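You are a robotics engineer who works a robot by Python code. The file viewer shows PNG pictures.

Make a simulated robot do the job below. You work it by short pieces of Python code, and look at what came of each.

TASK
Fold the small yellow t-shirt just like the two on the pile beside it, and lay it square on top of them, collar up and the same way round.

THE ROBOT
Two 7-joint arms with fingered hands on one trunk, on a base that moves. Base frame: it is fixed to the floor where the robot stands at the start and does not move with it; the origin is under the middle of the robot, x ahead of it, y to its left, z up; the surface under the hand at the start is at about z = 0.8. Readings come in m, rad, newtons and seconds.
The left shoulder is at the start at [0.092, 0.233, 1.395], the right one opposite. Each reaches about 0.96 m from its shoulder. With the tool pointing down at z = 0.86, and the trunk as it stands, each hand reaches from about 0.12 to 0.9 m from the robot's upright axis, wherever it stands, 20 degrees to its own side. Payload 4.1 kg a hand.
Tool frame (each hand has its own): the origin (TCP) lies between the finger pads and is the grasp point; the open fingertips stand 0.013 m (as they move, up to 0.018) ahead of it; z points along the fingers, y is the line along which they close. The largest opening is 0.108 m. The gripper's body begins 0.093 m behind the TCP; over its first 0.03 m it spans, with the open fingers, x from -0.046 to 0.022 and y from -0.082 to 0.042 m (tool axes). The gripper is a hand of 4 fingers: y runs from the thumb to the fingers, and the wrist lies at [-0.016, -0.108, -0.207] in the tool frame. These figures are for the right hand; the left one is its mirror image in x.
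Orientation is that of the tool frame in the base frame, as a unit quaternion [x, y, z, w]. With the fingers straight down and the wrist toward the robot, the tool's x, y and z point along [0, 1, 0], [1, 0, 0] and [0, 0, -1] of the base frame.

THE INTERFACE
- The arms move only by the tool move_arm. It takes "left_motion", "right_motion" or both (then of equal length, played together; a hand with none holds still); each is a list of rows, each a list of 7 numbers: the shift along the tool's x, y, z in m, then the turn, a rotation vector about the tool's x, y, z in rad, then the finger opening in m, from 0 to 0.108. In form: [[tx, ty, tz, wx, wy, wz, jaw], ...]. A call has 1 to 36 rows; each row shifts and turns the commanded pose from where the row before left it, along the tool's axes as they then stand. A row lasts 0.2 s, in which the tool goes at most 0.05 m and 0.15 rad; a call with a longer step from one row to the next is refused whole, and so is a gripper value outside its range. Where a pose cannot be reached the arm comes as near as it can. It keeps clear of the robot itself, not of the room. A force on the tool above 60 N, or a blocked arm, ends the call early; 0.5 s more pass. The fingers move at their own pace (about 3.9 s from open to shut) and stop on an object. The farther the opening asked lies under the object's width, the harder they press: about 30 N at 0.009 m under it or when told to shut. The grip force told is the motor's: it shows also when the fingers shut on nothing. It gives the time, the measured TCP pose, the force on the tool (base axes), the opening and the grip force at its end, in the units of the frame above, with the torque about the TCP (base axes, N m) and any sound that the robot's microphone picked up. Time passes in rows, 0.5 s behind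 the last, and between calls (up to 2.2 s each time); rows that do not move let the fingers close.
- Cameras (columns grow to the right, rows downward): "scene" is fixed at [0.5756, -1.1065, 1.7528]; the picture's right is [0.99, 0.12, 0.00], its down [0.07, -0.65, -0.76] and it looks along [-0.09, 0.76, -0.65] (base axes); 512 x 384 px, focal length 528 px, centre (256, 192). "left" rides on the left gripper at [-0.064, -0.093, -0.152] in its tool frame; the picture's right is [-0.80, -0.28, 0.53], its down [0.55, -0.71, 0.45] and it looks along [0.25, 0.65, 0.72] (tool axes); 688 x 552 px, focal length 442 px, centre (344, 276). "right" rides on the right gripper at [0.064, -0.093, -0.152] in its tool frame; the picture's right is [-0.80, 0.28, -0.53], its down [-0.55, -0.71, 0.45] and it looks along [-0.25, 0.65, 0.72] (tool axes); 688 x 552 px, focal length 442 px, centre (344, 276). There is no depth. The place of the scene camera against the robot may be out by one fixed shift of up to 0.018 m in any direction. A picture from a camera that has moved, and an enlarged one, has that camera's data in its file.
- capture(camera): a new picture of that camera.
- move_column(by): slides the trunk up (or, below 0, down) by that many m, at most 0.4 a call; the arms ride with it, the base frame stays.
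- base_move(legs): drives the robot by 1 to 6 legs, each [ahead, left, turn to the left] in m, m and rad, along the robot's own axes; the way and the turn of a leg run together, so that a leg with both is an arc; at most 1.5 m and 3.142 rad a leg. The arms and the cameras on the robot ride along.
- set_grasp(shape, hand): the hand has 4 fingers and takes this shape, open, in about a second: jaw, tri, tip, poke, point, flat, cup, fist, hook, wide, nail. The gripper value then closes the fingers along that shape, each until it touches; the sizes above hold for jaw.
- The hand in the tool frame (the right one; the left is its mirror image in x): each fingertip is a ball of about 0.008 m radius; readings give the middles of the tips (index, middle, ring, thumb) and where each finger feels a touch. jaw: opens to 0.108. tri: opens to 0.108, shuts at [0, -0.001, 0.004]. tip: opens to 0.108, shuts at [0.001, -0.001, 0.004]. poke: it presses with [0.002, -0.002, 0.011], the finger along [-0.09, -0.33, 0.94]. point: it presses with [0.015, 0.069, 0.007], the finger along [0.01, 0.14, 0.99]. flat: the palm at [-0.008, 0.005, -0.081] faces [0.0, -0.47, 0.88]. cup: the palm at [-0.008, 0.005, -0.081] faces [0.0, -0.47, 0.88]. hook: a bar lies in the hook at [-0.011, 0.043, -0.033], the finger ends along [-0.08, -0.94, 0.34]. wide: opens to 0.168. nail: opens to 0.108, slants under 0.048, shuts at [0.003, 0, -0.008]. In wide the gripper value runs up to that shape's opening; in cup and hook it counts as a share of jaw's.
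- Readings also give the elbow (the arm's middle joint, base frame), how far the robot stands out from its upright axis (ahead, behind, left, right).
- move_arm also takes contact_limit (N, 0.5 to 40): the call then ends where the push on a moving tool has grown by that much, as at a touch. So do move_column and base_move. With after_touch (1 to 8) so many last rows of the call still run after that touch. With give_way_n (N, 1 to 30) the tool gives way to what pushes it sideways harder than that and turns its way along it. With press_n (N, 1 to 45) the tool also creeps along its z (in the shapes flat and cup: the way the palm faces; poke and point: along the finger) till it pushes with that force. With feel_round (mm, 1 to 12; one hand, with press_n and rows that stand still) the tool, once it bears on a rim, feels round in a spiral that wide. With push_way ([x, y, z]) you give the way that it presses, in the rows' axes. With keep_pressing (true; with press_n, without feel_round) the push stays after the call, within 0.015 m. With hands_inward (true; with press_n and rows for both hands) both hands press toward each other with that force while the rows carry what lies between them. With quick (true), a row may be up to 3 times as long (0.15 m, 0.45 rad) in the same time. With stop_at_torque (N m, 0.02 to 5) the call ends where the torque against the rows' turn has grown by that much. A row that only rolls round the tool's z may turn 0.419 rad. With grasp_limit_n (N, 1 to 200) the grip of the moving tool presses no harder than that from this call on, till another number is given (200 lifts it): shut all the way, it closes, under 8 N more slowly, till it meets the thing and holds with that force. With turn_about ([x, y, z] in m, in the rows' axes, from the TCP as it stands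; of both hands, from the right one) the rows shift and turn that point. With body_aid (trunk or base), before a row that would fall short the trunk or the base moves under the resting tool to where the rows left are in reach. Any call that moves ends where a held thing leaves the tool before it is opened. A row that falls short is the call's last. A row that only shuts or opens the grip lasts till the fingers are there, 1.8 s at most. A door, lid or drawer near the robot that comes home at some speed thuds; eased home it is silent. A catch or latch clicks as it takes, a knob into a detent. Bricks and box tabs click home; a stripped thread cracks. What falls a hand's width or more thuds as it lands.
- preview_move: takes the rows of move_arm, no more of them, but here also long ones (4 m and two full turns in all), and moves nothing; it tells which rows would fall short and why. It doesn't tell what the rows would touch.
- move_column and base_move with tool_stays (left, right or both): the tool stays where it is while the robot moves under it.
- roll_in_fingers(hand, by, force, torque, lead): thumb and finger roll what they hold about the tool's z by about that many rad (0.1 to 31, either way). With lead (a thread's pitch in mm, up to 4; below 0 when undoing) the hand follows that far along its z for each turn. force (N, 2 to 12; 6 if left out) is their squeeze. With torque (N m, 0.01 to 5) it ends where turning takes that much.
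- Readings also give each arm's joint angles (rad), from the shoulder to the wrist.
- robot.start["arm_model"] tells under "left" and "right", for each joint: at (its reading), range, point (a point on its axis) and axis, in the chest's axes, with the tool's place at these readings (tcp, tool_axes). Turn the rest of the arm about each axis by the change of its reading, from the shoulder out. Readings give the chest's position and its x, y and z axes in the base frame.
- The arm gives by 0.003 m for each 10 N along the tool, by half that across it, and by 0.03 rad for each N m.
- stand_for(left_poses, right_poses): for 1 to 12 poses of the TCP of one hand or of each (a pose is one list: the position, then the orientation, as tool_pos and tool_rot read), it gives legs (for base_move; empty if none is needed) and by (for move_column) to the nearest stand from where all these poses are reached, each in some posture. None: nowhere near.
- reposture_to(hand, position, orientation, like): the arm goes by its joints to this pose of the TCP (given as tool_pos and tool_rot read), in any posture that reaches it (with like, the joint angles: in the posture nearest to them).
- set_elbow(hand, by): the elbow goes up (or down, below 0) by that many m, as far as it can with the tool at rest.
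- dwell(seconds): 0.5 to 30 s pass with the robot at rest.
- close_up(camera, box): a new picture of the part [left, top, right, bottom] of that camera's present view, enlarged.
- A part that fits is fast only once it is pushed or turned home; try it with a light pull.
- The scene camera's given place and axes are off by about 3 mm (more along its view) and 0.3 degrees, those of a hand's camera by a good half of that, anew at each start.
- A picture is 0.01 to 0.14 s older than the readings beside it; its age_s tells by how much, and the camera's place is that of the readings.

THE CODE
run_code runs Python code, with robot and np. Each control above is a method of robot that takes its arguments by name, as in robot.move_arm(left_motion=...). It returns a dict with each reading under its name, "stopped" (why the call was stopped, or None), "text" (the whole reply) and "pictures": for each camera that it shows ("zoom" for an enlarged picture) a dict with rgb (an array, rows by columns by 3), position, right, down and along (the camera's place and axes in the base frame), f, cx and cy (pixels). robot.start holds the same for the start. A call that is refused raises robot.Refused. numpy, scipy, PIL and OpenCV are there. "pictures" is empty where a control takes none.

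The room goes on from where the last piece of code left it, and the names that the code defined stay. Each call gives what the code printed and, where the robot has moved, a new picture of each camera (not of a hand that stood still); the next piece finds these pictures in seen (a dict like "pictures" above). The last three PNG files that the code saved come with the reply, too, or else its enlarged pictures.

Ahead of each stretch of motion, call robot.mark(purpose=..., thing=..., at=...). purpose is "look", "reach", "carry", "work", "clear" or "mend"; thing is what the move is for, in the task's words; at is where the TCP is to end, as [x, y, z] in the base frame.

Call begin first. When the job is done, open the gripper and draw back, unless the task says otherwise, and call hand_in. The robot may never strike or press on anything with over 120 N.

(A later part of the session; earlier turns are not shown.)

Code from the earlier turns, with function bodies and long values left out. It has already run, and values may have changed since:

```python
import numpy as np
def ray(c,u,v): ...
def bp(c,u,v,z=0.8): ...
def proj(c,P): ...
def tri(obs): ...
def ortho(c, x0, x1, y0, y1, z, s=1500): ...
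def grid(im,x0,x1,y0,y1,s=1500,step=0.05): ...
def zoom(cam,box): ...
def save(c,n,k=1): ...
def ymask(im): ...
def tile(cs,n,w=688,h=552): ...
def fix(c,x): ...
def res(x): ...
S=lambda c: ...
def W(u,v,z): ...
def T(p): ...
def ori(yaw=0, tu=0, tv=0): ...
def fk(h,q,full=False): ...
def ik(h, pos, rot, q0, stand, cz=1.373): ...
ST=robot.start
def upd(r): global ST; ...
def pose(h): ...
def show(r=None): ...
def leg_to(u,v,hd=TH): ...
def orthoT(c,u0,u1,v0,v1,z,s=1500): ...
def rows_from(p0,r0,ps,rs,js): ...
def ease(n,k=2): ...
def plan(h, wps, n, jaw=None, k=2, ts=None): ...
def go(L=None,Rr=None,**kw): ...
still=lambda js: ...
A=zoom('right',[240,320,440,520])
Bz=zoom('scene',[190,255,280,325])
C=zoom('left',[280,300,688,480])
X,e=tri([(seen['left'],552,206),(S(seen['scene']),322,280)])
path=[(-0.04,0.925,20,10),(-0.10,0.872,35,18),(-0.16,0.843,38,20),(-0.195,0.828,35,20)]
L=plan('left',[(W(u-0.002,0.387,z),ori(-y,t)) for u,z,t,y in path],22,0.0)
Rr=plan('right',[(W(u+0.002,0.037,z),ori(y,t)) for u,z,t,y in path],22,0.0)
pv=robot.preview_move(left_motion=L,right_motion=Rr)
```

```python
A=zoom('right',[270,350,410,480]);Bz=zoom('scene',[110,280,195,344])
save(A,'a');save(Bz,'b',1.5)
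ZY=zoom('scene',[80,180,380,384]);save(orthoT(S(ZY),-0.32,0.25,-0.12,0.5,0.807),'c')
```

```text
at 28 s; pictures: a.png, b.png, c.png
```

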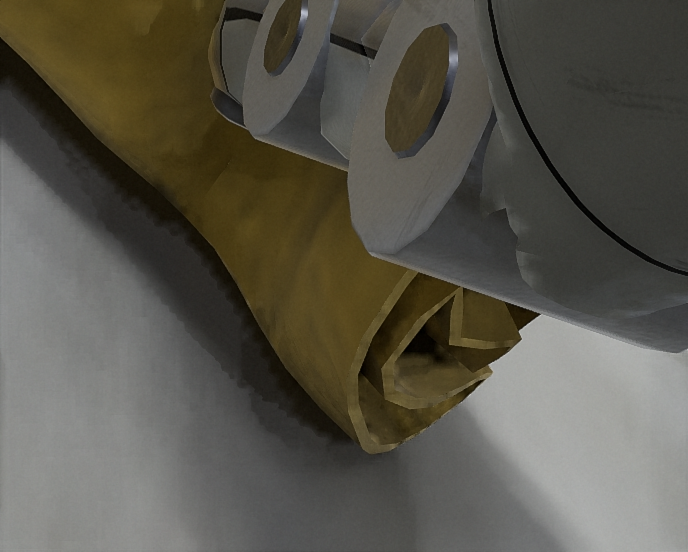

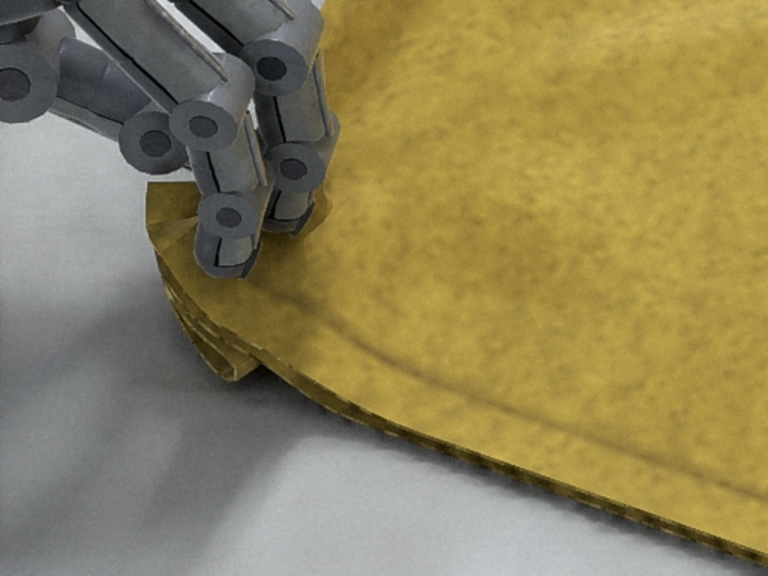

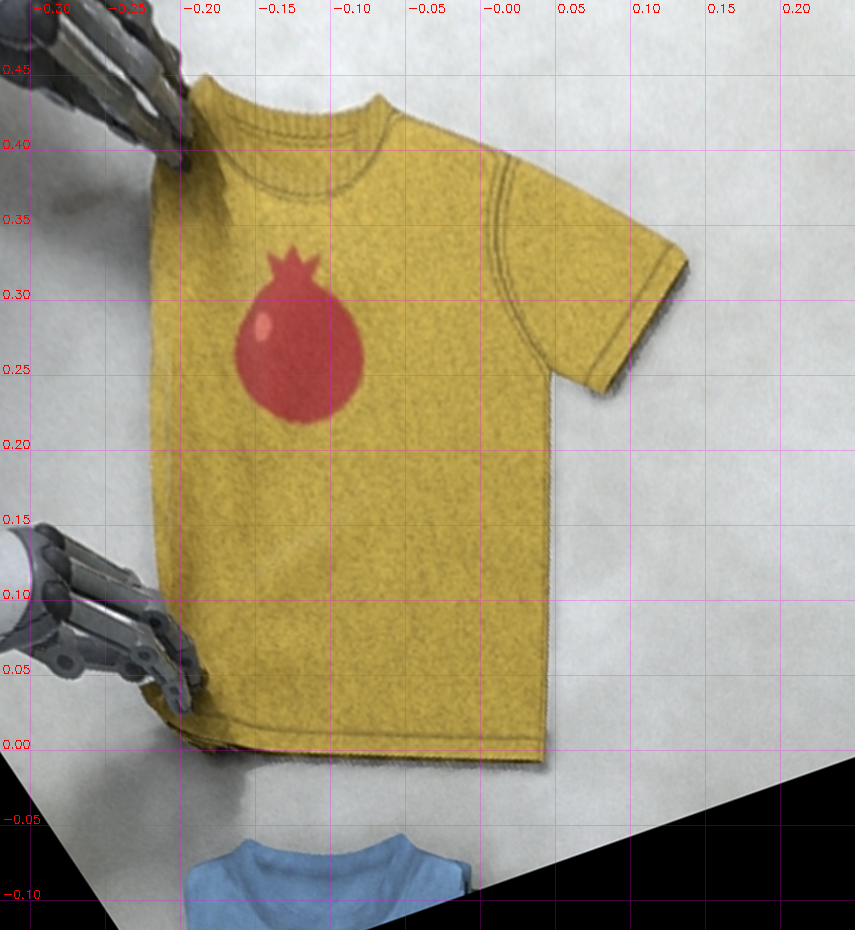

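```python
def seq(h,pts):
    p0,r0=pose(h);return rows_from(p0,r0,[p[0] for p in pts],[p[1] for p in pts],[p[2] for p in pts])
rel=[(-0.197,0.824,35,20,0.0),(-0.198,0.823,35,20,0.0),(-0.198,0.823,35,20,0.022),(-0.198,0.823,35,20,0.022),
     (-0.203,0.826,35,20,0.028),(-0.213,0.831,35,20,0.034),(-0.224,0.840,33,19,0.04),(-0.231,0.856,29,17,0.046),(-0.228,0.876,24,14,0.052),
     (-0.21,0.893,18,11,0.052),(-0.18,0.902,12,8,0.052),(-0.145,0.903,7,5,0.052),(-0.11,0.898,3,2,0.052),(-0.082,0.89,0,0,0.052),(-0.066,0.882,0,0,0.052)]
L=seq('left',[(W(u-0.002,0.387,z),ori(-y,t),j) for u,z,t,y,j in rel])
Rr=seq('right',[(W(u+0.002,0.037,z),ori(y,t),j) for u,z,t,y,j in rel])
pv=robot.preview_move(left_motion=L,right_motion=Rr);print(pv['text'])
if pv['text'].startswith('every row'):
    robot.mark(purpose='clear',thing='small yellow t-shirt',at=W(-0.064,0.037,0.882).tolist())
    r=go(L,Rr)
    ZY=zoom('scene',[80,180,380,384]);save(ZY,'b',2);save(orthoT(S(ZY),-0.32,0.25,-0.12,0.5,0.807),'c')
```

```text
every row is in reach
left fingertips at the last pose, as now bent (base frame): [[0.439, -0.096, 0.876], [0.443, -0.081, 0.876], [0.441, -0.058, 0.881], [0.426, -0.084, 0.877]]
right fingertips at the last pose, as now bent (base frame): [[0.373, -0.418, 0.876], [0.368, -0.441, 0.877], [0.356, -0.454, 0.881], [0.362, -0.425, 0.882]]
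stopped None clock 31.9 base [-0.0874, -0.1928, -0.233] chest [-0.0838, -0.1917, 1.3732]
left uvz [-0.0674  0.388   0.8811] z [-0. -0. -1.] y [ 1.  0. -0.] F [-0.3  0.6  1. ] w 0.0502 gf 0.0 q [0.951, 1.03, -1.95, 2.119, -0.047, -1.121, 2.058]
right uvz [-0.0639  0.0377  0.8817] z [-0. -0. -1.] y [ 1.  0. -0.] F [-1.  -0.2  1. ] w 0.0502 gf 0.0 q [0.25, 0.574, -1.009, 2.053, -0.087, -1.398, 1.182]
at 32 s; pictures: scene, right, left, b.png, c.png
```

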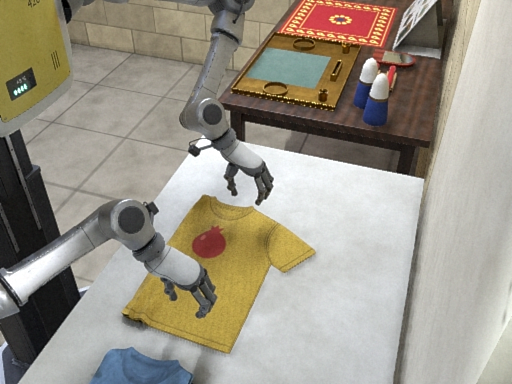

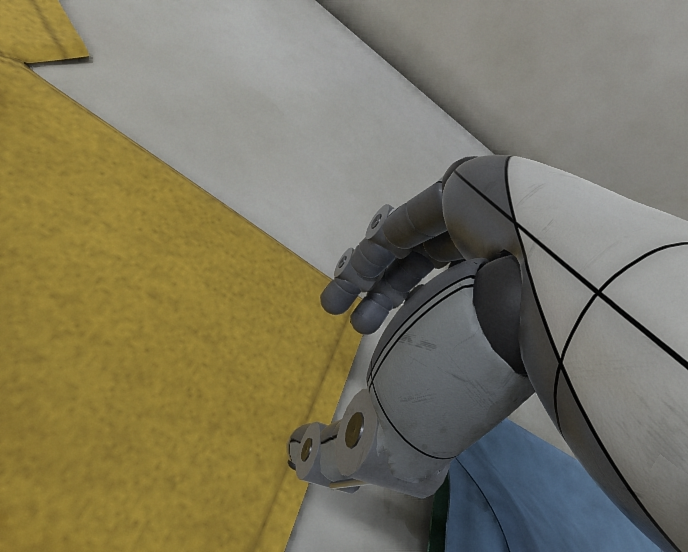

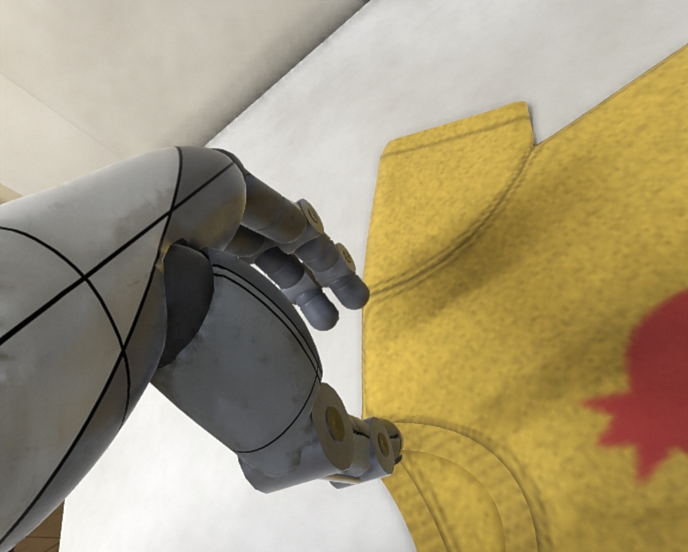

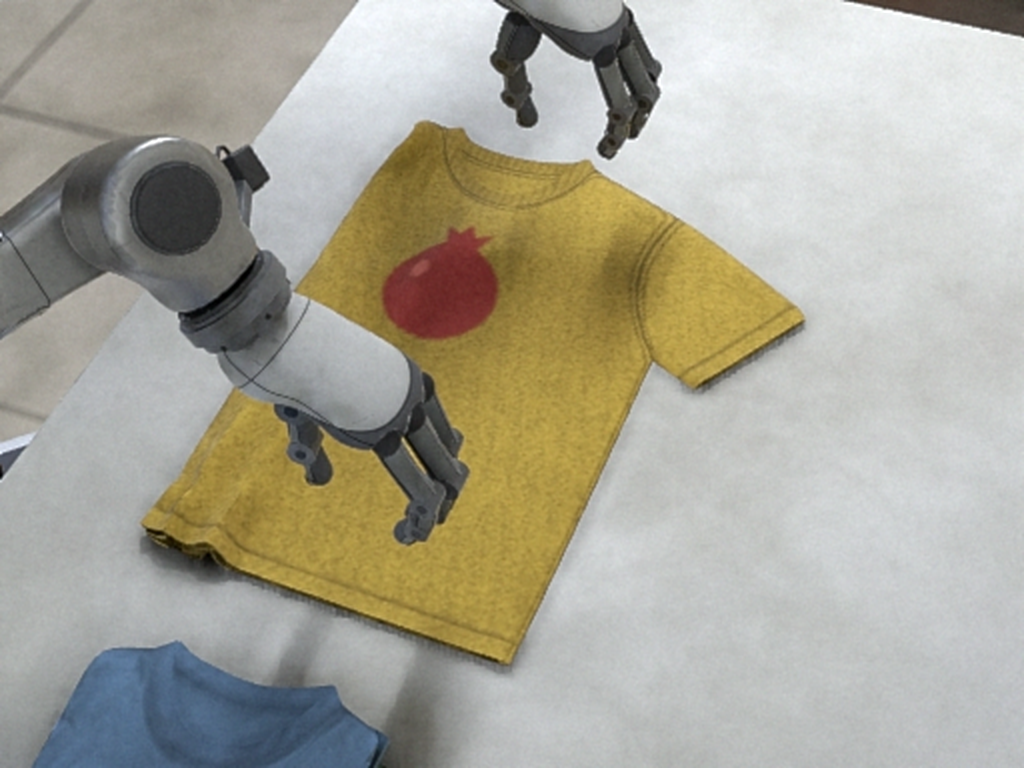

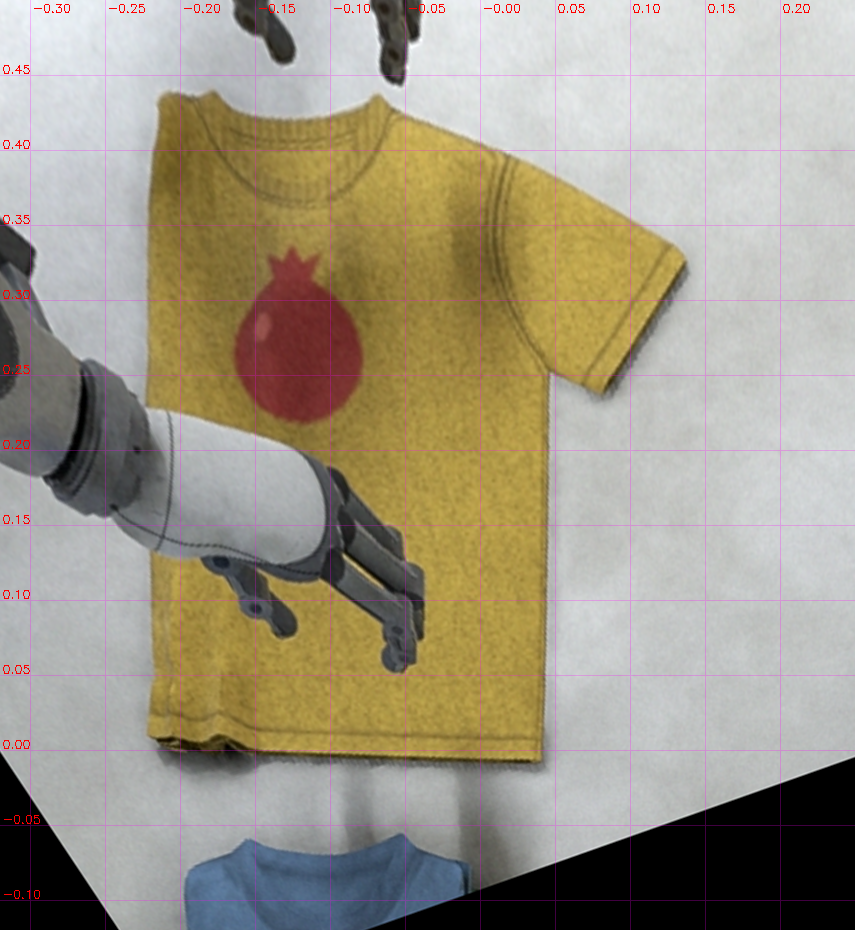

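```python
save(zoom('scene',[110,285,190,345]),'a',2);save(zoom('scene',[175,180,265,248]),'b',2)
```

```text
at 32 s; pictures: a.png, b.png
```

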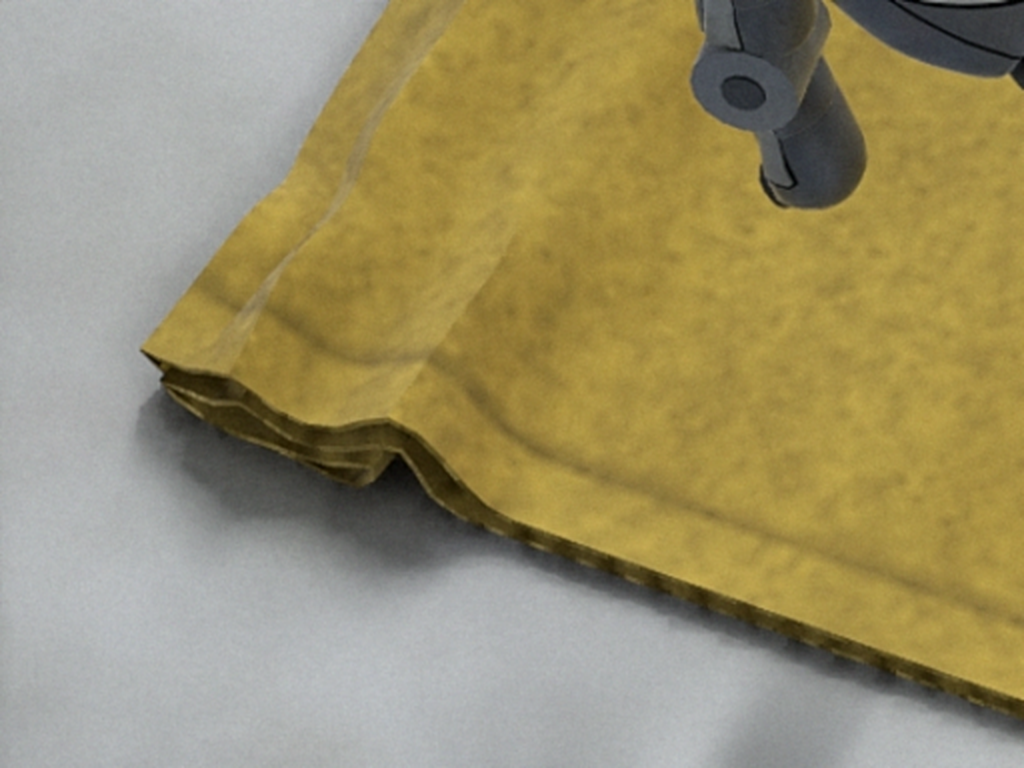

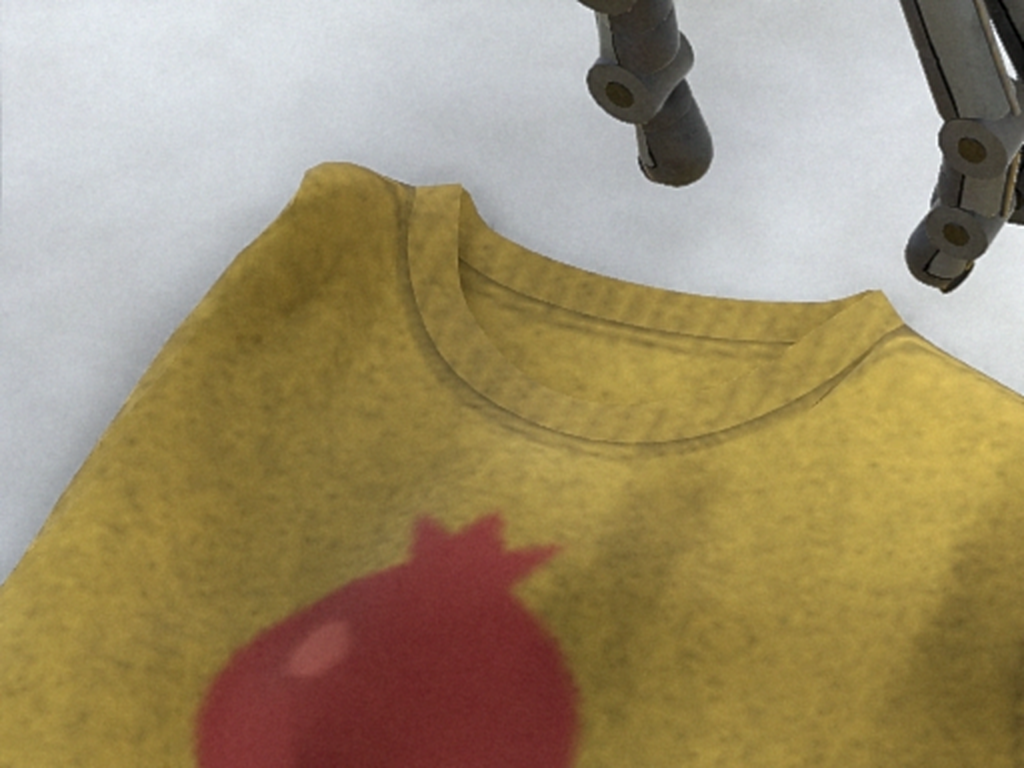

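```python
L=plan('left',[(W(-0.043,0.382,0.85),ori()),(W(-0.037,0.380,0.82),ori())],5,0.052,k=1)
Rr=plan('right',[(W(-0.043,0.035,0.85),ori()),(W(-0.039,0.034,0.82),ori())],5,0.052,k=1)
robot.mark(purpose='reach',thing='small yellow t-shirt',at=W(-0.039,0.034,0.82).tolist())
r=go(L,Rr)
js=[0.052]*8+list(np.arange(0.048,0.011,-0.004))+[0.006,0.0,0.0]
def pinch_rows(js,frac):
    out=[];pj=js[0]
    for j in js:
        out.append([0,float(frac*(pj-j)/2),0,0,0,0,float(j)]);pj=j
    return out
robot.mark(purpose='work',thing='small yellow t-shirt',at=W(-0.063,0.034,0.814).tolist())
r=go(pinch_rows(js,-0.95),pinch_rows(js,-0.95),press_n=7)
print(ST['right_fingertips'],ST['left_fingertips'])
ZY=zoom('scene',[80,180,380,384]);save(ZY,'b',2);save(orthoT(S(ZY),-0.32,0.25,-0.12,0.5,0.807),'c')
```

```text
stopped None clock 33.2 base [-0.0874, -0.1928, -0.233] chest [-0.0837, -0.1917, 1.3739]
left uvz [-0.0371  0.3806  0.8204] z [-0.  0. -1.] y [ 1.  0. -0.] F [-0.1  0.6  1.3] w 0.0502 gf 0.1 q [0.897, 0.911, -1.929, 1.88, -0.063, -1.011, 2.079]
right uvz [-0.0392  0.0338  0.8201] z [ 0. -0. -1.] y [1. 0. 0.] F [ 0.7 -1.1  1.4] w 0.0502 gf 0.0 q [0.253, 0.539, -1.023, 1.829, -0.115, -1.206, 1.208]
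stopped None clock 37.9 base [-0.0874, -0.1928, -0.233] chest [-0.0861, -0.1918, 1.3741]
left uvz [-0.0615  0.379   0.8141] z [ 0.01 -0.   -1.  ] y [1.   0.   0.01] F [-0.2  1.2 10.7] w 0.0104 gf 30.0 q [0.843, 0.915, -1.92, 1.904, -0.12, -1.047, 2.089]
right uvz [-0.0627  0.0343  0.8132] z [ 0.01  0.   -1.  ] y [1.   0.   0.01] F [5.1 1.  9.3] w 0.0104 gf 29.8 q [0.199, 0.539, -1.031, 1.85, -0.175, -1.196, 1.223]
[[0.0083, 0.0129, 0.0031], [-0.0103, 0.013, 0.0026], [-0.0271, 0.0097, 0.0], [0.002, -0.0016, -0.0013]] [[-0.0074, 0.0152, 0.0042], [0.0103, 0.0108, 0.0026], [0.0269, 0.0102, -0.0001], [-0.0034, 0.0018, -0.0026]]
at 38 s; pictures: scene, right, left, b.png, c.png
```

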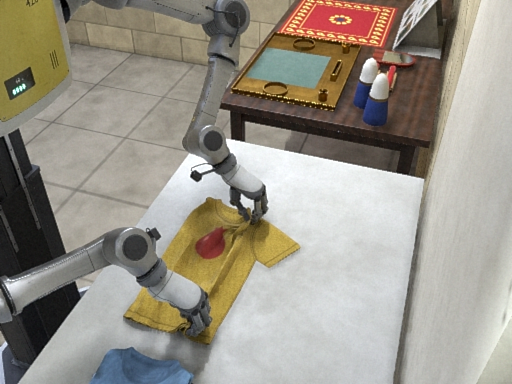

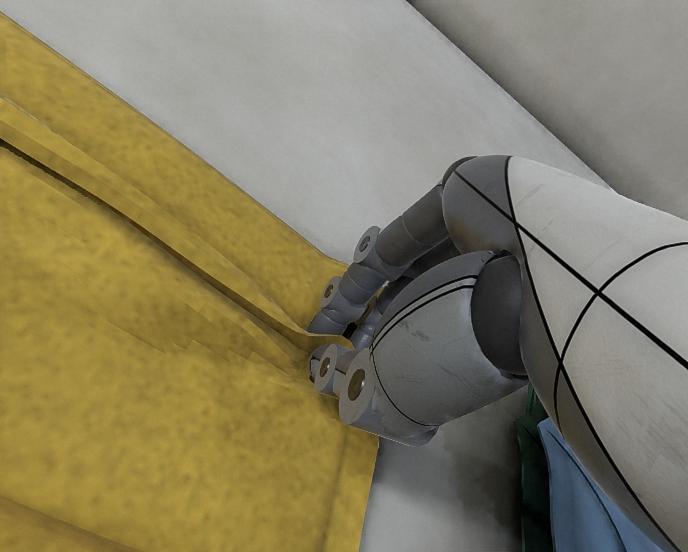

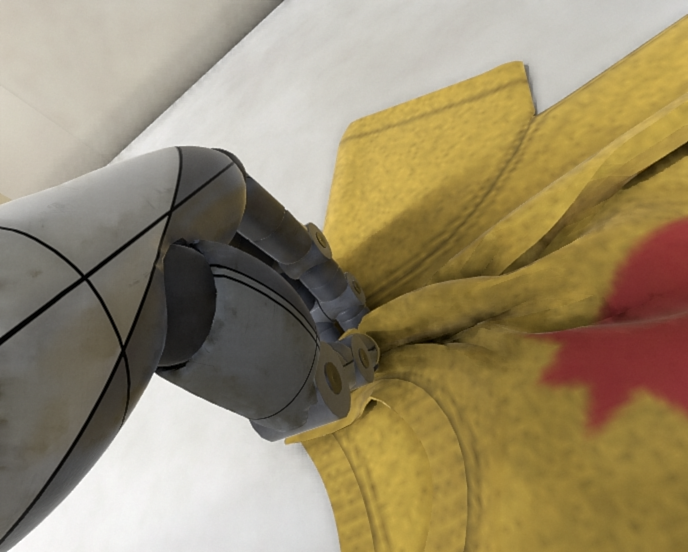

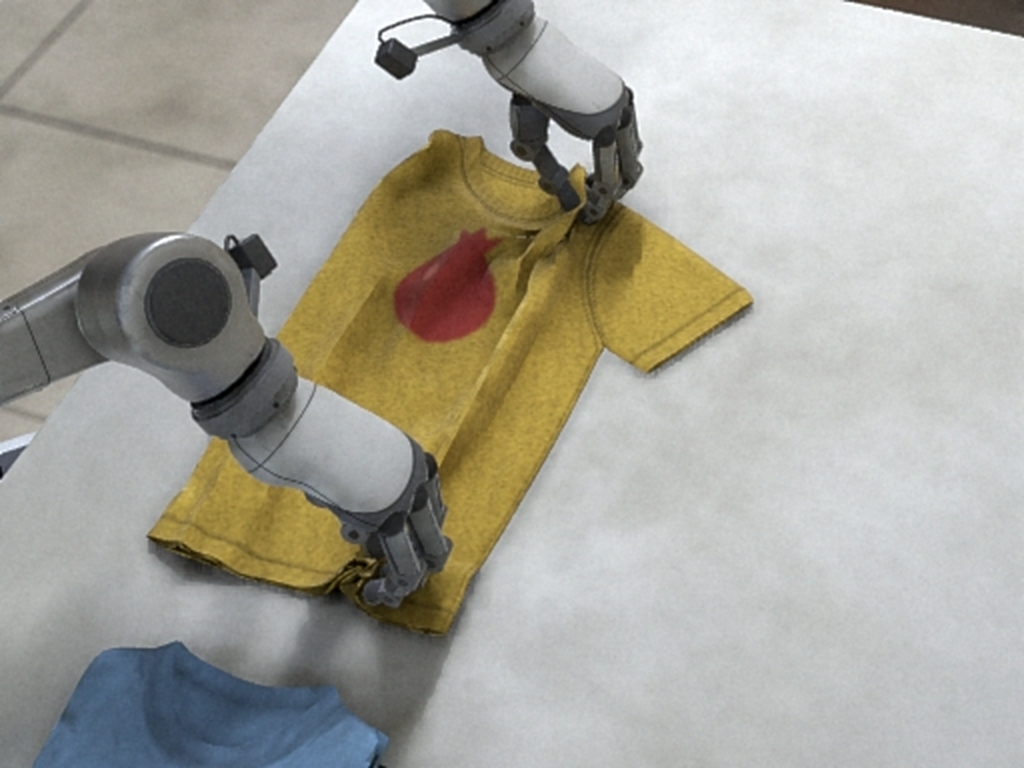

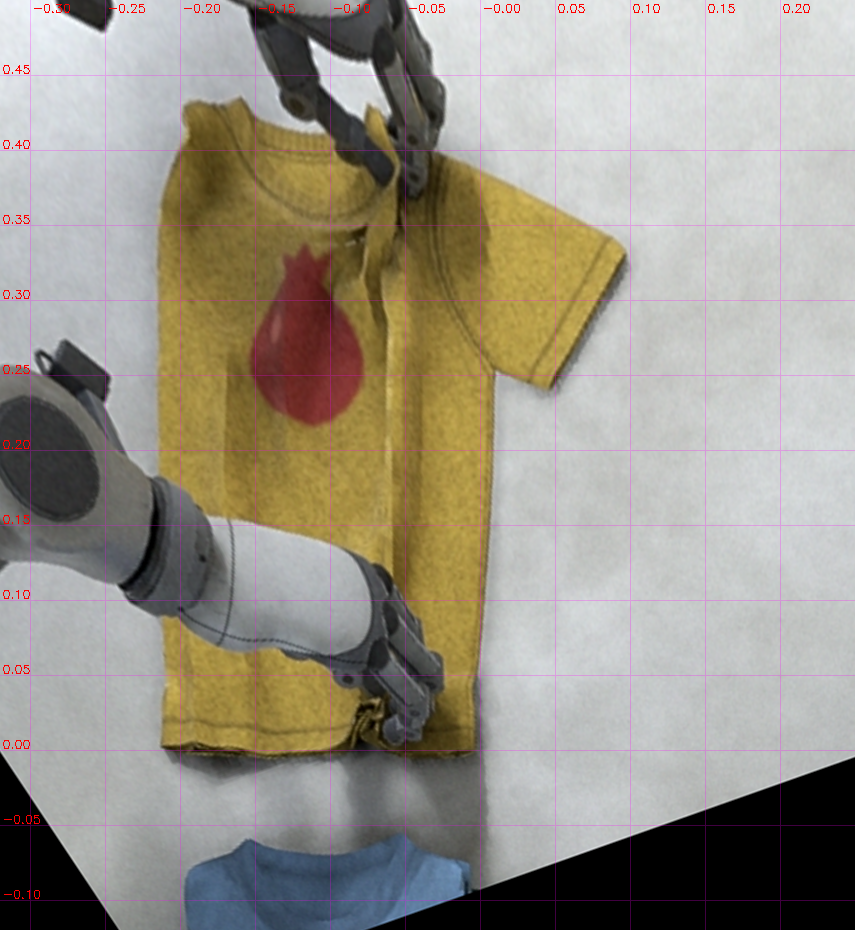

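```python
L=plan('left',[(W(-0.066,0.380,0.835),ori()),(W(-0.175,0.381,0.978),ori())],15,0.0,k=3)
Rr=plan('right',[(W(-0.067,0.034,0.83),ori()),(W(-0.163,0.034,0.942),ori())],15,0.0,k=3)
pv=robot.preview_move(left_motion=L,right_motion=Rr);print(pv['text'])
if pv['text'].startswith('every row'):
    robot.mark(purpose='work',thing='small yellow t-shirt',at=W(-0.163,0.034,0.942).tolist())
    r=go(L,Rr)
    print(ST['right_fingertips'],ST['left_fingertips'])
    save(zoom('scene',[60,110,340,350]),'c',2)
```

```text
every row is in reach
left fingertips at the last pose, as now bent (base frame): [[0.343, -0.073, 0.971], [0.341, -0.061, 0.972], [0.344, -0.044, 0.975], [0.329, -0.071, 0.977]]
right fingertips at the last pose, as now bent (base frame): [[0.277, -0.405, 0.933], [0.27, -0.422, 0.935], [0.264, -0.438, 0.938], [0.263, -0.407, 0.939]]
stopped None clock 44.0 base [-0.0874, -0.1928, -0.233] chest [-0.0854, -0.1914, 1.3727]
left uvz [-0.1735  0.3818  0.9748] z [-0.01  0.01 -1.  ] y [ 1.   -0.   -0.01] F [ 0.3 -1.2  0. ] w 0.0081 gf 30.5 q [-0.243, 0.255, -0.506, 2.513, -0.194, -1.611, 0.449]
right uvz [-0.1622  0.0338  0.9379] z [-0.01 -0.   -1.  ] y [ 1.    0.   -0.01] F [ 1.8 -0.2 -1.5] w 0.0047 gf 29.6 q [0.113, 0.606, -1.065, 2.375, -0.209, -1.63, 1.162]
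[[0.0051, 0.0139, 0.0042], [-0.0114, 0.0102, 0.0035], [-0.0269, 0.0061, 0.0001], [0.0036, -0.0007, -0.0005]] [[-0.0021, 0.0154, 0.0054], [0.0096, 0.0104, 0.0032], [0.0266, 0.0085, -0.0003], [-0.0034, 0.0018, -0.0026]]
at 44 s; pictures: scene, right, left, c.png
```

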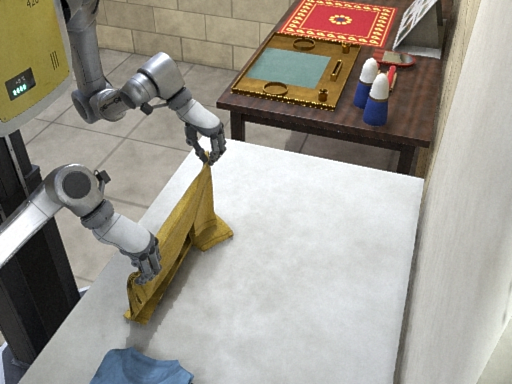

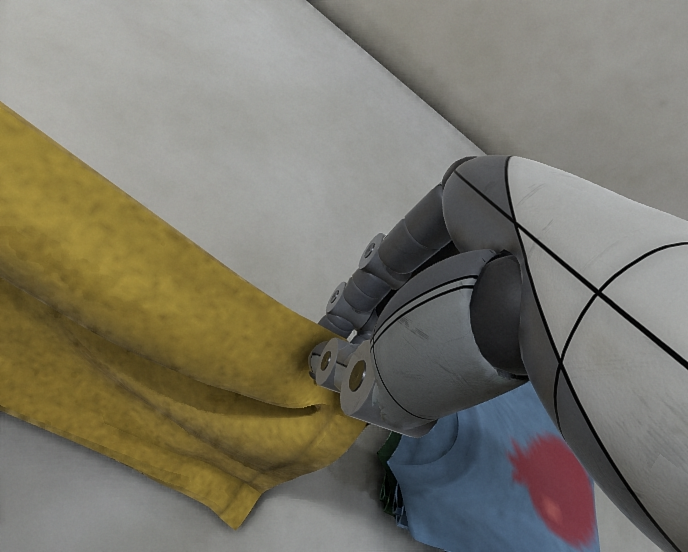

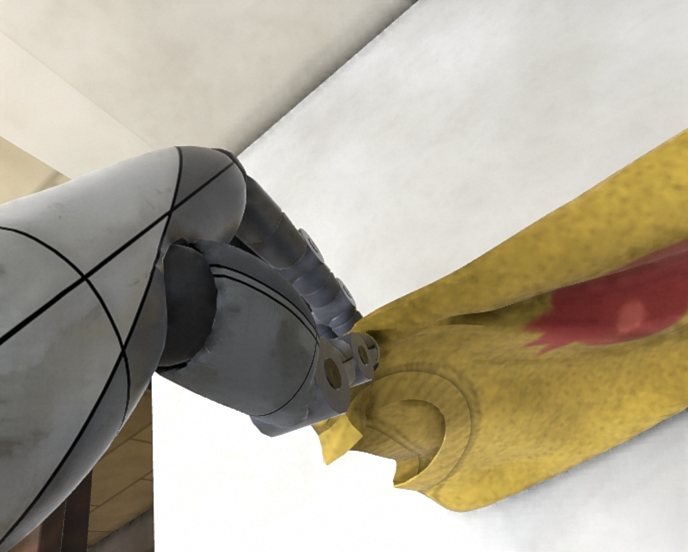

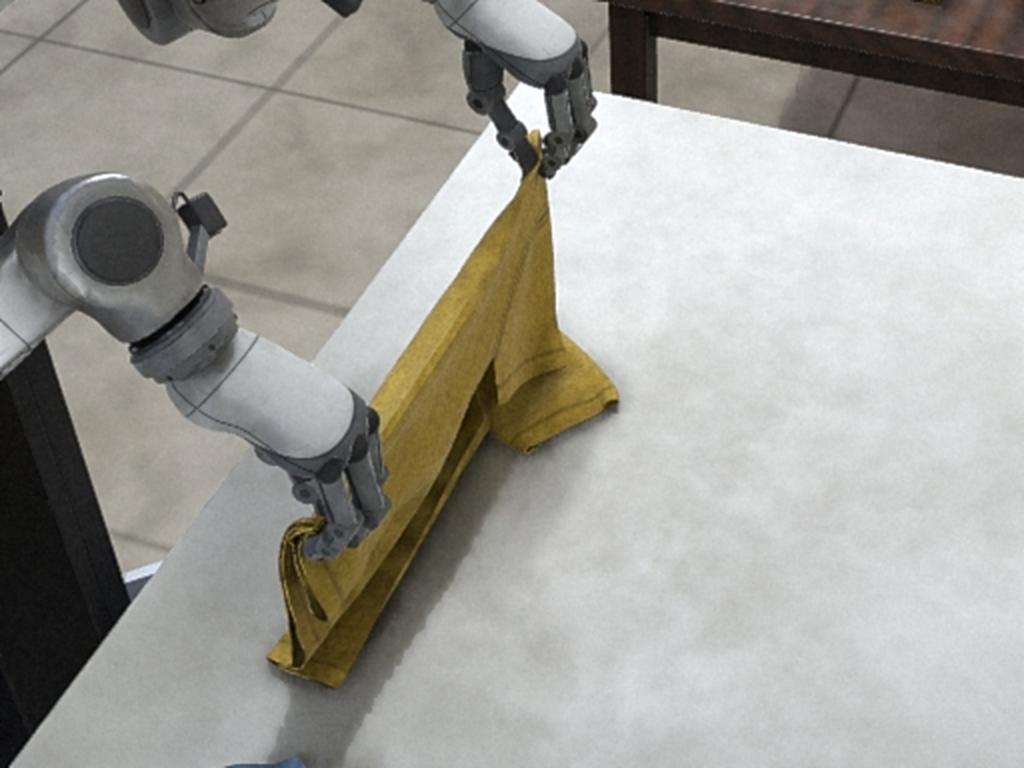

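```python
A=zoom('scene',[165,195,250,260]);save(A,'a',2);Bz=zoom('scene',[110,260,195,330]);save(Bz,'b',2)
X,e=tri([(seen['right'],236,529),(S(seen['scene']),124,316)]);print(T(X),e)
for uv in[(233,234),(204,250),(146,323)]:print(T(bp(S(seen['scene']),*uv,0.806)))
print(T(bp(seen['left'],462,511,0.82)),T(bp(seen['left'],687,408,0.812)),T(bp(seen['right'],0,412,0.812)))
```

```text
[-0.2112  0.003   0.8073] [array([-0.2, -0.7]), array([-0.2,  0. ])]
[-0.079   0.3203  0.806 ]
[-0.1263  0.2441  0.806 ]
[-0.1574  0.0037  0.806 ]
[-0.2123  0.4099  0.82  ] [-0.2139  0.2672  0.812 ] [-0.2107  0.1418  0.812 ]
at 45 s; pictures: a.png, b.png
```

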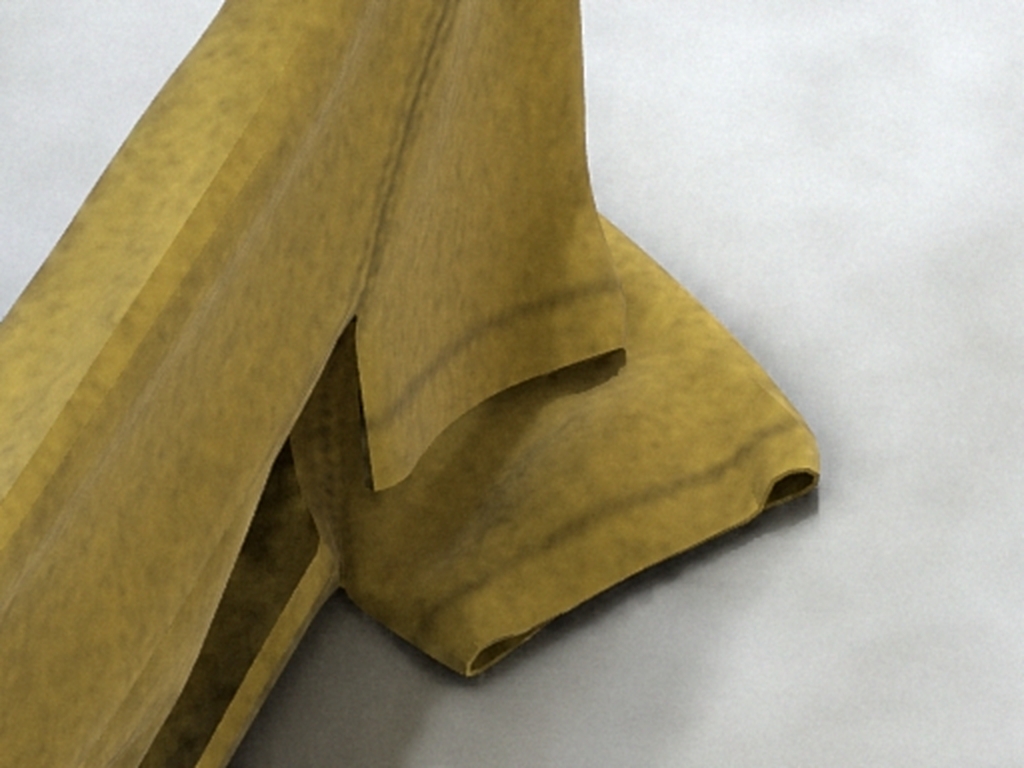

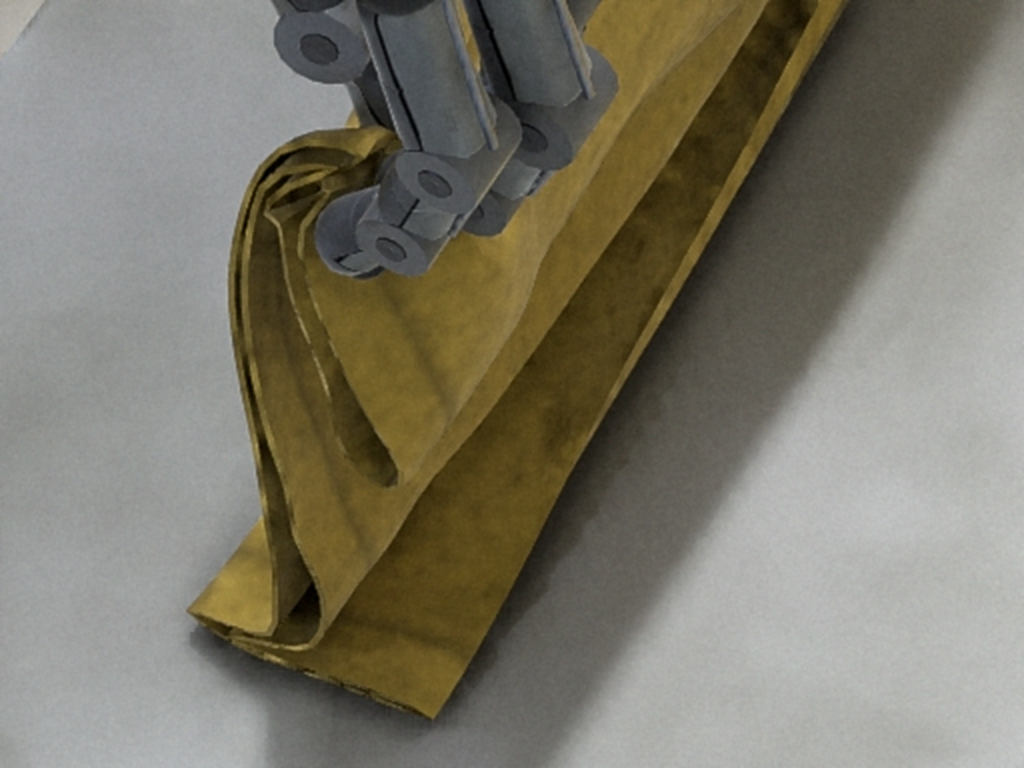

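```python
L=plan('left',[(W(-0.205,0.382,0.99),ori(0,-12)),(W(-0.226,0.382,0.974),ori(0,-20))],9,0.0)
Rr=plan('right',[(W(-0.203,0.033,0.978),ori(0,-12)),(W(-0.226,0.033,0.966),ori(0,-20))],9,0.0,ts=None)
pv=robot.preview_move(left_motion=L,right_motion=Rr);print(pv['text'])
if pv['text'].startswith('every row'):
    robot.mark(purpose='work',thing='small yellow t-shirt',at=W(-0.226,0.033,0.966).tolist())
    r=go(L,Rr)
    A=zoom('scene',[150,185,245,260]);save(A,'a',2);Bz=zoom('scene',[95,255,190,330]);save(Bz,'b',2)
```

```text
left hand would fall short: row 3, 4, 5 (row 3: the arm would meet the robot's body; short by 0.009 m and 0.052 rad; the last pose is in reach with the trunk moved by -0.05 m; with body_aid the robot looks for a place from which the rows are in reach)
left fingertips at the last pose, as now bent (base frame): [[0.29, -0.061, 0.964], [0.288, -0.049, 0.968], [0.291, -0.032, 0.972], [0.279, -0.06, 0.976]]
right fingertips at the last pose, as now bent (base frame): [[0.213, -0.394, 0.956], [0.206, -0.409, 0.959], [0.2, -0.424, 0.964], [0.201, -0.394, 0.966]]
at 45 s; pictures: scene
```

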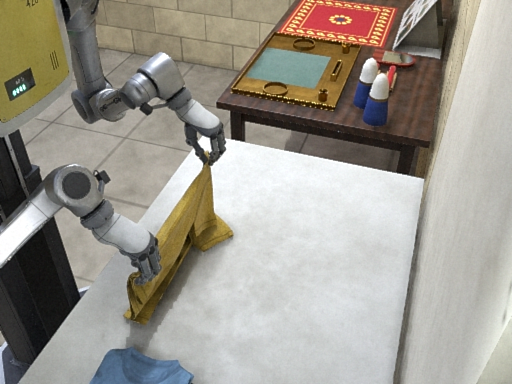

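```python
for y1,t1,y2,t2 in[(0,-20,0,-25),(-12,-12,-15,-20),(-10,-18,-15,-24),(-15,-20,-20,-25),(10,-18,10,-25)]:
    L=plan('left',[(W(-0.205,0.382,0.99),ori(y1,t1)),(W(-0.226,0.382,0.974),ori(y2,t2))],10,0.0)
    print((y1,t1,y2,t2),robot.preview_move(left_motion=L)['text'].split('\n')[0])
print(T(ST['left_elbow']),T(ST['right_elbow']))
```

```text
(0, -20, 0, -25) left hand would fall short: row 6, 7, 8 (row 6: the arm would meet the robot's body; short by 0.007 m and 0.07 rad; another posture of the arm reaches the last pose; with body_aid the robot looks for a place from which the rows are in reach)
(-12, -12, -15, -20) left hand would fall short: row 3, 4, 5, 6 (row 3: the arm would meet the robot's body; short by 0.008 m and 0.052 rad; another posture of the arm reaches the last pose; with body_aid the robot looks for a place from which the rows are in reach)
(-10, -18, -15, -24) left hand would fall short: row 3, 4, 5, 6, 7 (row 3: the arm would meet the robot's body; short by 0.006 m and 0.052 rad; another posture of the arm reaches the last pose; with body_aid the robot looks for a place from which the rows are in reach)
(-15, -20, -20, -25) left hand would fall short: row 3, 4, 5, 6, 7 (row 3: the arm would meet the robot's body; short by 0.006 m and 0.07 rad; another posture of the arm reaches the last pose; with body_aid the robot looks for a place from which the rows are in reach)
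(10, -18, 10, -25) left hand would fall short: row 6, 7, 8, 9, 10 (row 6: the arm would meet the robot's body; short by 0.005 m and 0.052 rad; another posture of the arm reaches the last pose; with body_aid the robot looks for a place from which the rows are in reach)
[-0.5523  0.4892  1.004 ] [-0.425  -0.2642  1.047 ]
at 45 s; pictures: scene
```

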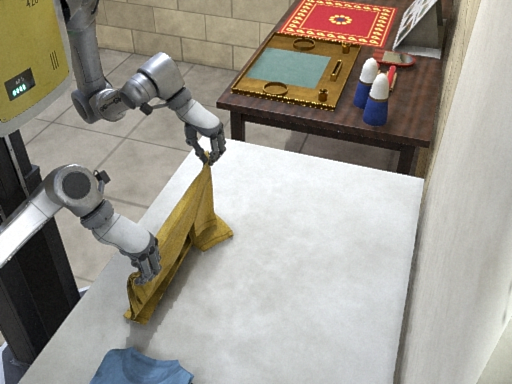

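```python
robot.mark(purpose='work',thing='small yellow t-shirt',at=ST['right_tool_pos'])
r=upd(robot.base_move(legs=[[-0.09,0.0,0.0]],tool_stays='both'));show()
L=plan('left',[(W(-0.205,0.382,0.99),ori(0,-10)),(W(-0.226,0.382,0.974),ori(0,-18))],9,0.0)
Rr=plan('right',[(W(-0.203,0.033,0.978),ori(0,-10)),(W(-0.226,0.033,0.966),ori(0,-18))],9,0.0)
pv=robot.preview_move(left_motion=L,right_motion=Rr);print(pv['text'])
if pv['text'].startswith('every row') and r['stopped'] is None:
    robot.mark(purpose='work',thing='small yellow t-shirt',at=W(-0.226,0.033,0.966).tolist())
    r=go(L,Rr)
    A=zoom('scene',[150,185,245,260]);save(A,'a',2);Bz=zoom('scene',[95,255,190,330]);save(Bz,'b',2)
```

```text
stopped None clock 47.8 base [-0.179, -0.1691, -0.221] chest [-0.1723, -0.1723, 1.3734]
left uvz [-0.1731  0.3808  0.9754] z [-0.    0.01 -1.  ] y [ 1. -0. -0.] F [ 0.2 -0.4  0.9] w 0.0081 gf 29.6 q [-0.017, 0.236, -0.41, 2.323, -0.077, -1.632, 0.452]
right uvz [-0.1625  0.033   0.9377] z [-0.01 -0.   -1.  ] y [ 1.    0.   -0.01] F [-0.7  0.  -1.3] w 0.0047 gf 29.8 q [0.267, 0.583, -0.951, 2.21, -0.024, -1.557, 1.126]
every row is in reach
left fingertips at the last pose, as now bent (base frame): [[0.291, -0.06, 0.964], [0.289, -0.047, 0.968], [0.291, -0.031, 0.972], [0.279, -0.059, 0.976]]
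right fingertips at the last pose, as now bent (base frame): [[0.214, -0.393, 0.957], [0.207, -0.408, 0.96], [0.201, -0.423, 0.964], [0.202, -0.393, 0.966]]
stopped None clock 50.8 base [-0.179, -0.1691, -0.221] chest [-0.1722, -0.1722, 1.3734]
left uvz [-0.226   0.3823  0.9738] z [-0.31  0.   -0.95] y [ 0.95  0.   -0.31] F [-0.2 -1.5  1. ] w 0.0081 gf 30.1 q [0.052, 0.257, -0.389, 2.361, 0.126, -2.0, 0.52]
right uvz [-0.2267  0.0334  0.9661] z [-0.31 -0.   -0.95] y [ 0.95  0.   -0.31] F [0.5 0.1 0. ] w 0.0047 gf 29.8 q [0.29, 0.536, -0.848, 2.36, 0.305, -1.904, 1.112]
at 52 s; pictures: scene, right, left, a.png, b.png
```

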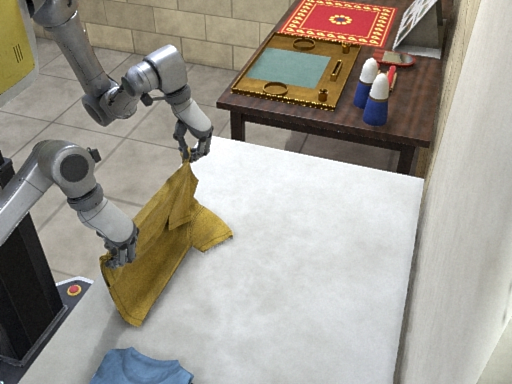

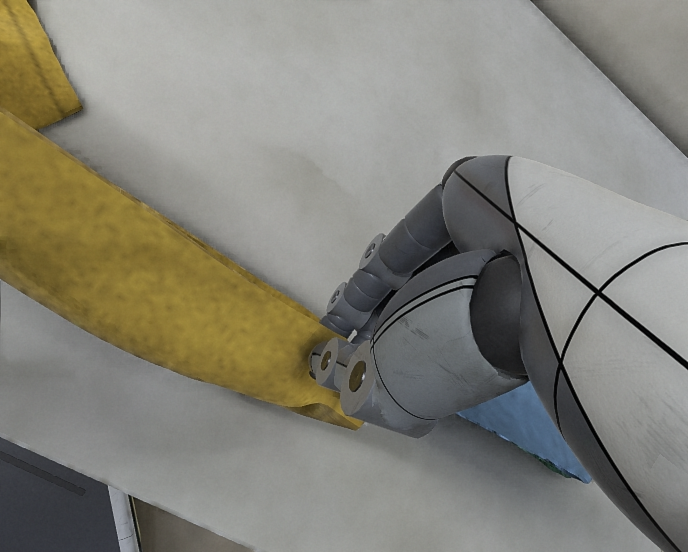

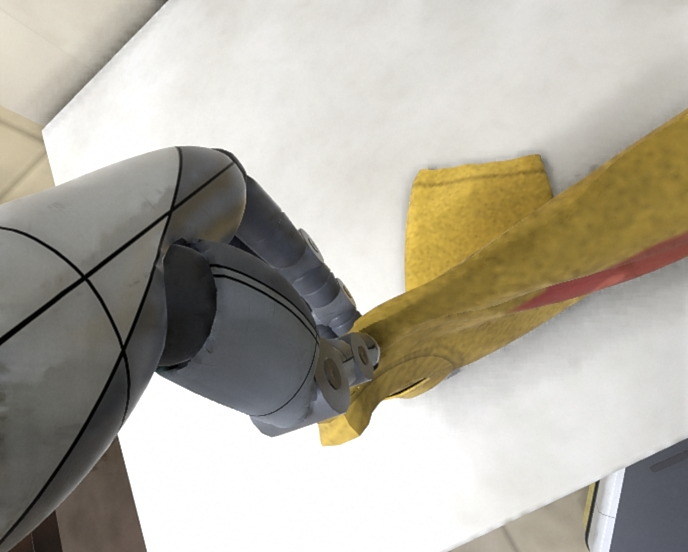

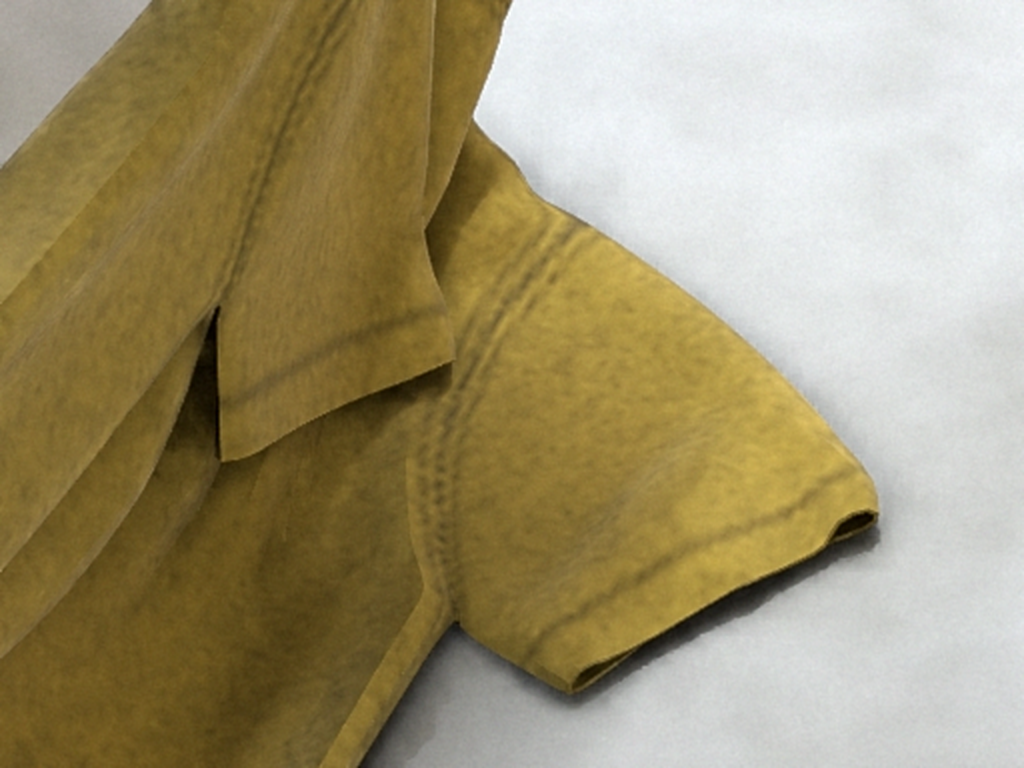

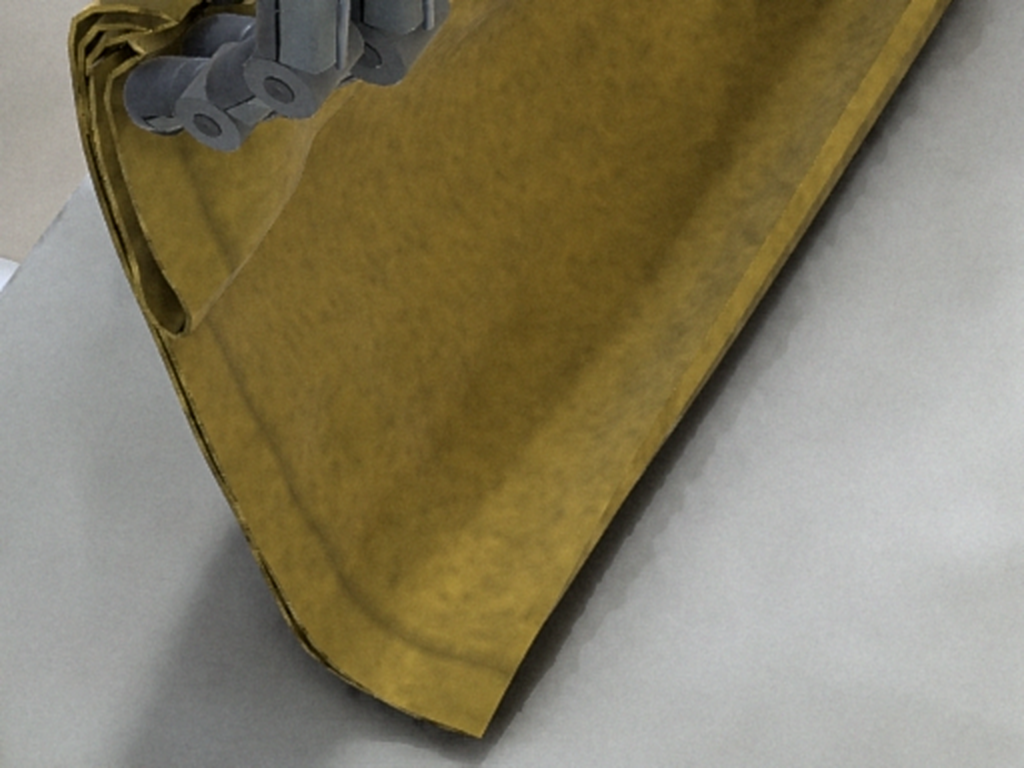

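```python
for n,c,uv,z in[('hemcorner',Bz,(482,737),0.804),('hem foot',Bz,(305,645),0.81),('pit',A,(457,622),0.805),('cuffb',A,(575,692),0.805),('tip',A,(878,520),0.805),('seam mid',Bz,(700,390),0.805),('shoulder seam',A,(575,220),0.806),('neck?',A,(475,120),0.81)]:
    print(n,T(bp(S(c),uv[0]/2,uv[1]/2,z)))
for z in(0.808,0.82,0.835,0.85,0.87):print(z,'far tip',T(bp(S(A),454/2,362/2,z)),'kink',T(bp(S(A),425/2,230/2,z)),'cuffb',T(bp(S(A),222/2,460/2,z)))
for z in(0.88,0.9,0.92):print(z,'far hem corner',T(bp(S(Bz),185/2,333/2,z)),'far pit',T(bp(S(A),218/2,308/2,z)))
print(T(bp(seen['left'],540,155,0.805)),T(bp(seen['left'],422,168,0.805)),T(bp(seen['left'],500,348,0.815)))
save(zoom('left',[280,250,640,470]),'a',1.4)
```

```text
hemcorner [-0.1664 -0.0088  0.804 ]
hem foot [-0.2103 -0.0043  0.81  ]
pit [-0.1606  0.2484  0.805 ]
cuffb [-0.124   0.2367  0.805 ]
tip [-0.0765  0.3154  0.805 ]
seam mid [-0.1653  0.0884  0.805 ]
shoulder seam [-0.1923  0.392   0.806 ]
neck? [-0.2319  0.416   0.81  ]
0.808 far tip [-0.1985  0.3296  0.808 ] kink [-0.227   0.3732  0.808 ] cuffb [-0.2384  0.2774  0.808 ]
0.82 far tip [-0.1923  0.3183  0.82  ] kink [-0.2204  0.3613  0.82  ] cuffb [-0.2317  0.2668  0.82  ]
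0.835 far tip [-0.1845  0.3042  0.835 ] kink [-0.2122  0.3465  0.835 ] cuffb [-0.2233  0.2535  0.835 ]
0.85 far tip [-0.1768  0.2901  0.85  ] kink [-0.204   0.3317  0.85  ] cuffb [-0.2149  0.2402  0.85  ]
0.87 far tip [-0.1664  0.2713  0.87  ] kink [-0.193  0.312  0.87 ] cuffb [-0.2037  0.2225  0.87  ]
0.88 far hem corner [-0.2368  0.0147  0.88  ] far pit [-0.2224  0.2601  0.88  ]
0.9 far hem corner [-0.2248  0.0015  0.9   ] far pit [-0.2107  0.2414  0.9   ]
0.92 far hem corner [-0.2127 -0.0117  0.92  ] far pit [-0.199   0.2226  0.92  ]
[-0.1241  0.2322  0.805 ] [-0.073   0.3085  0.805 ] [-0.2332  0.3358  0.815 ]
at 52 s; pictures: a.png
```

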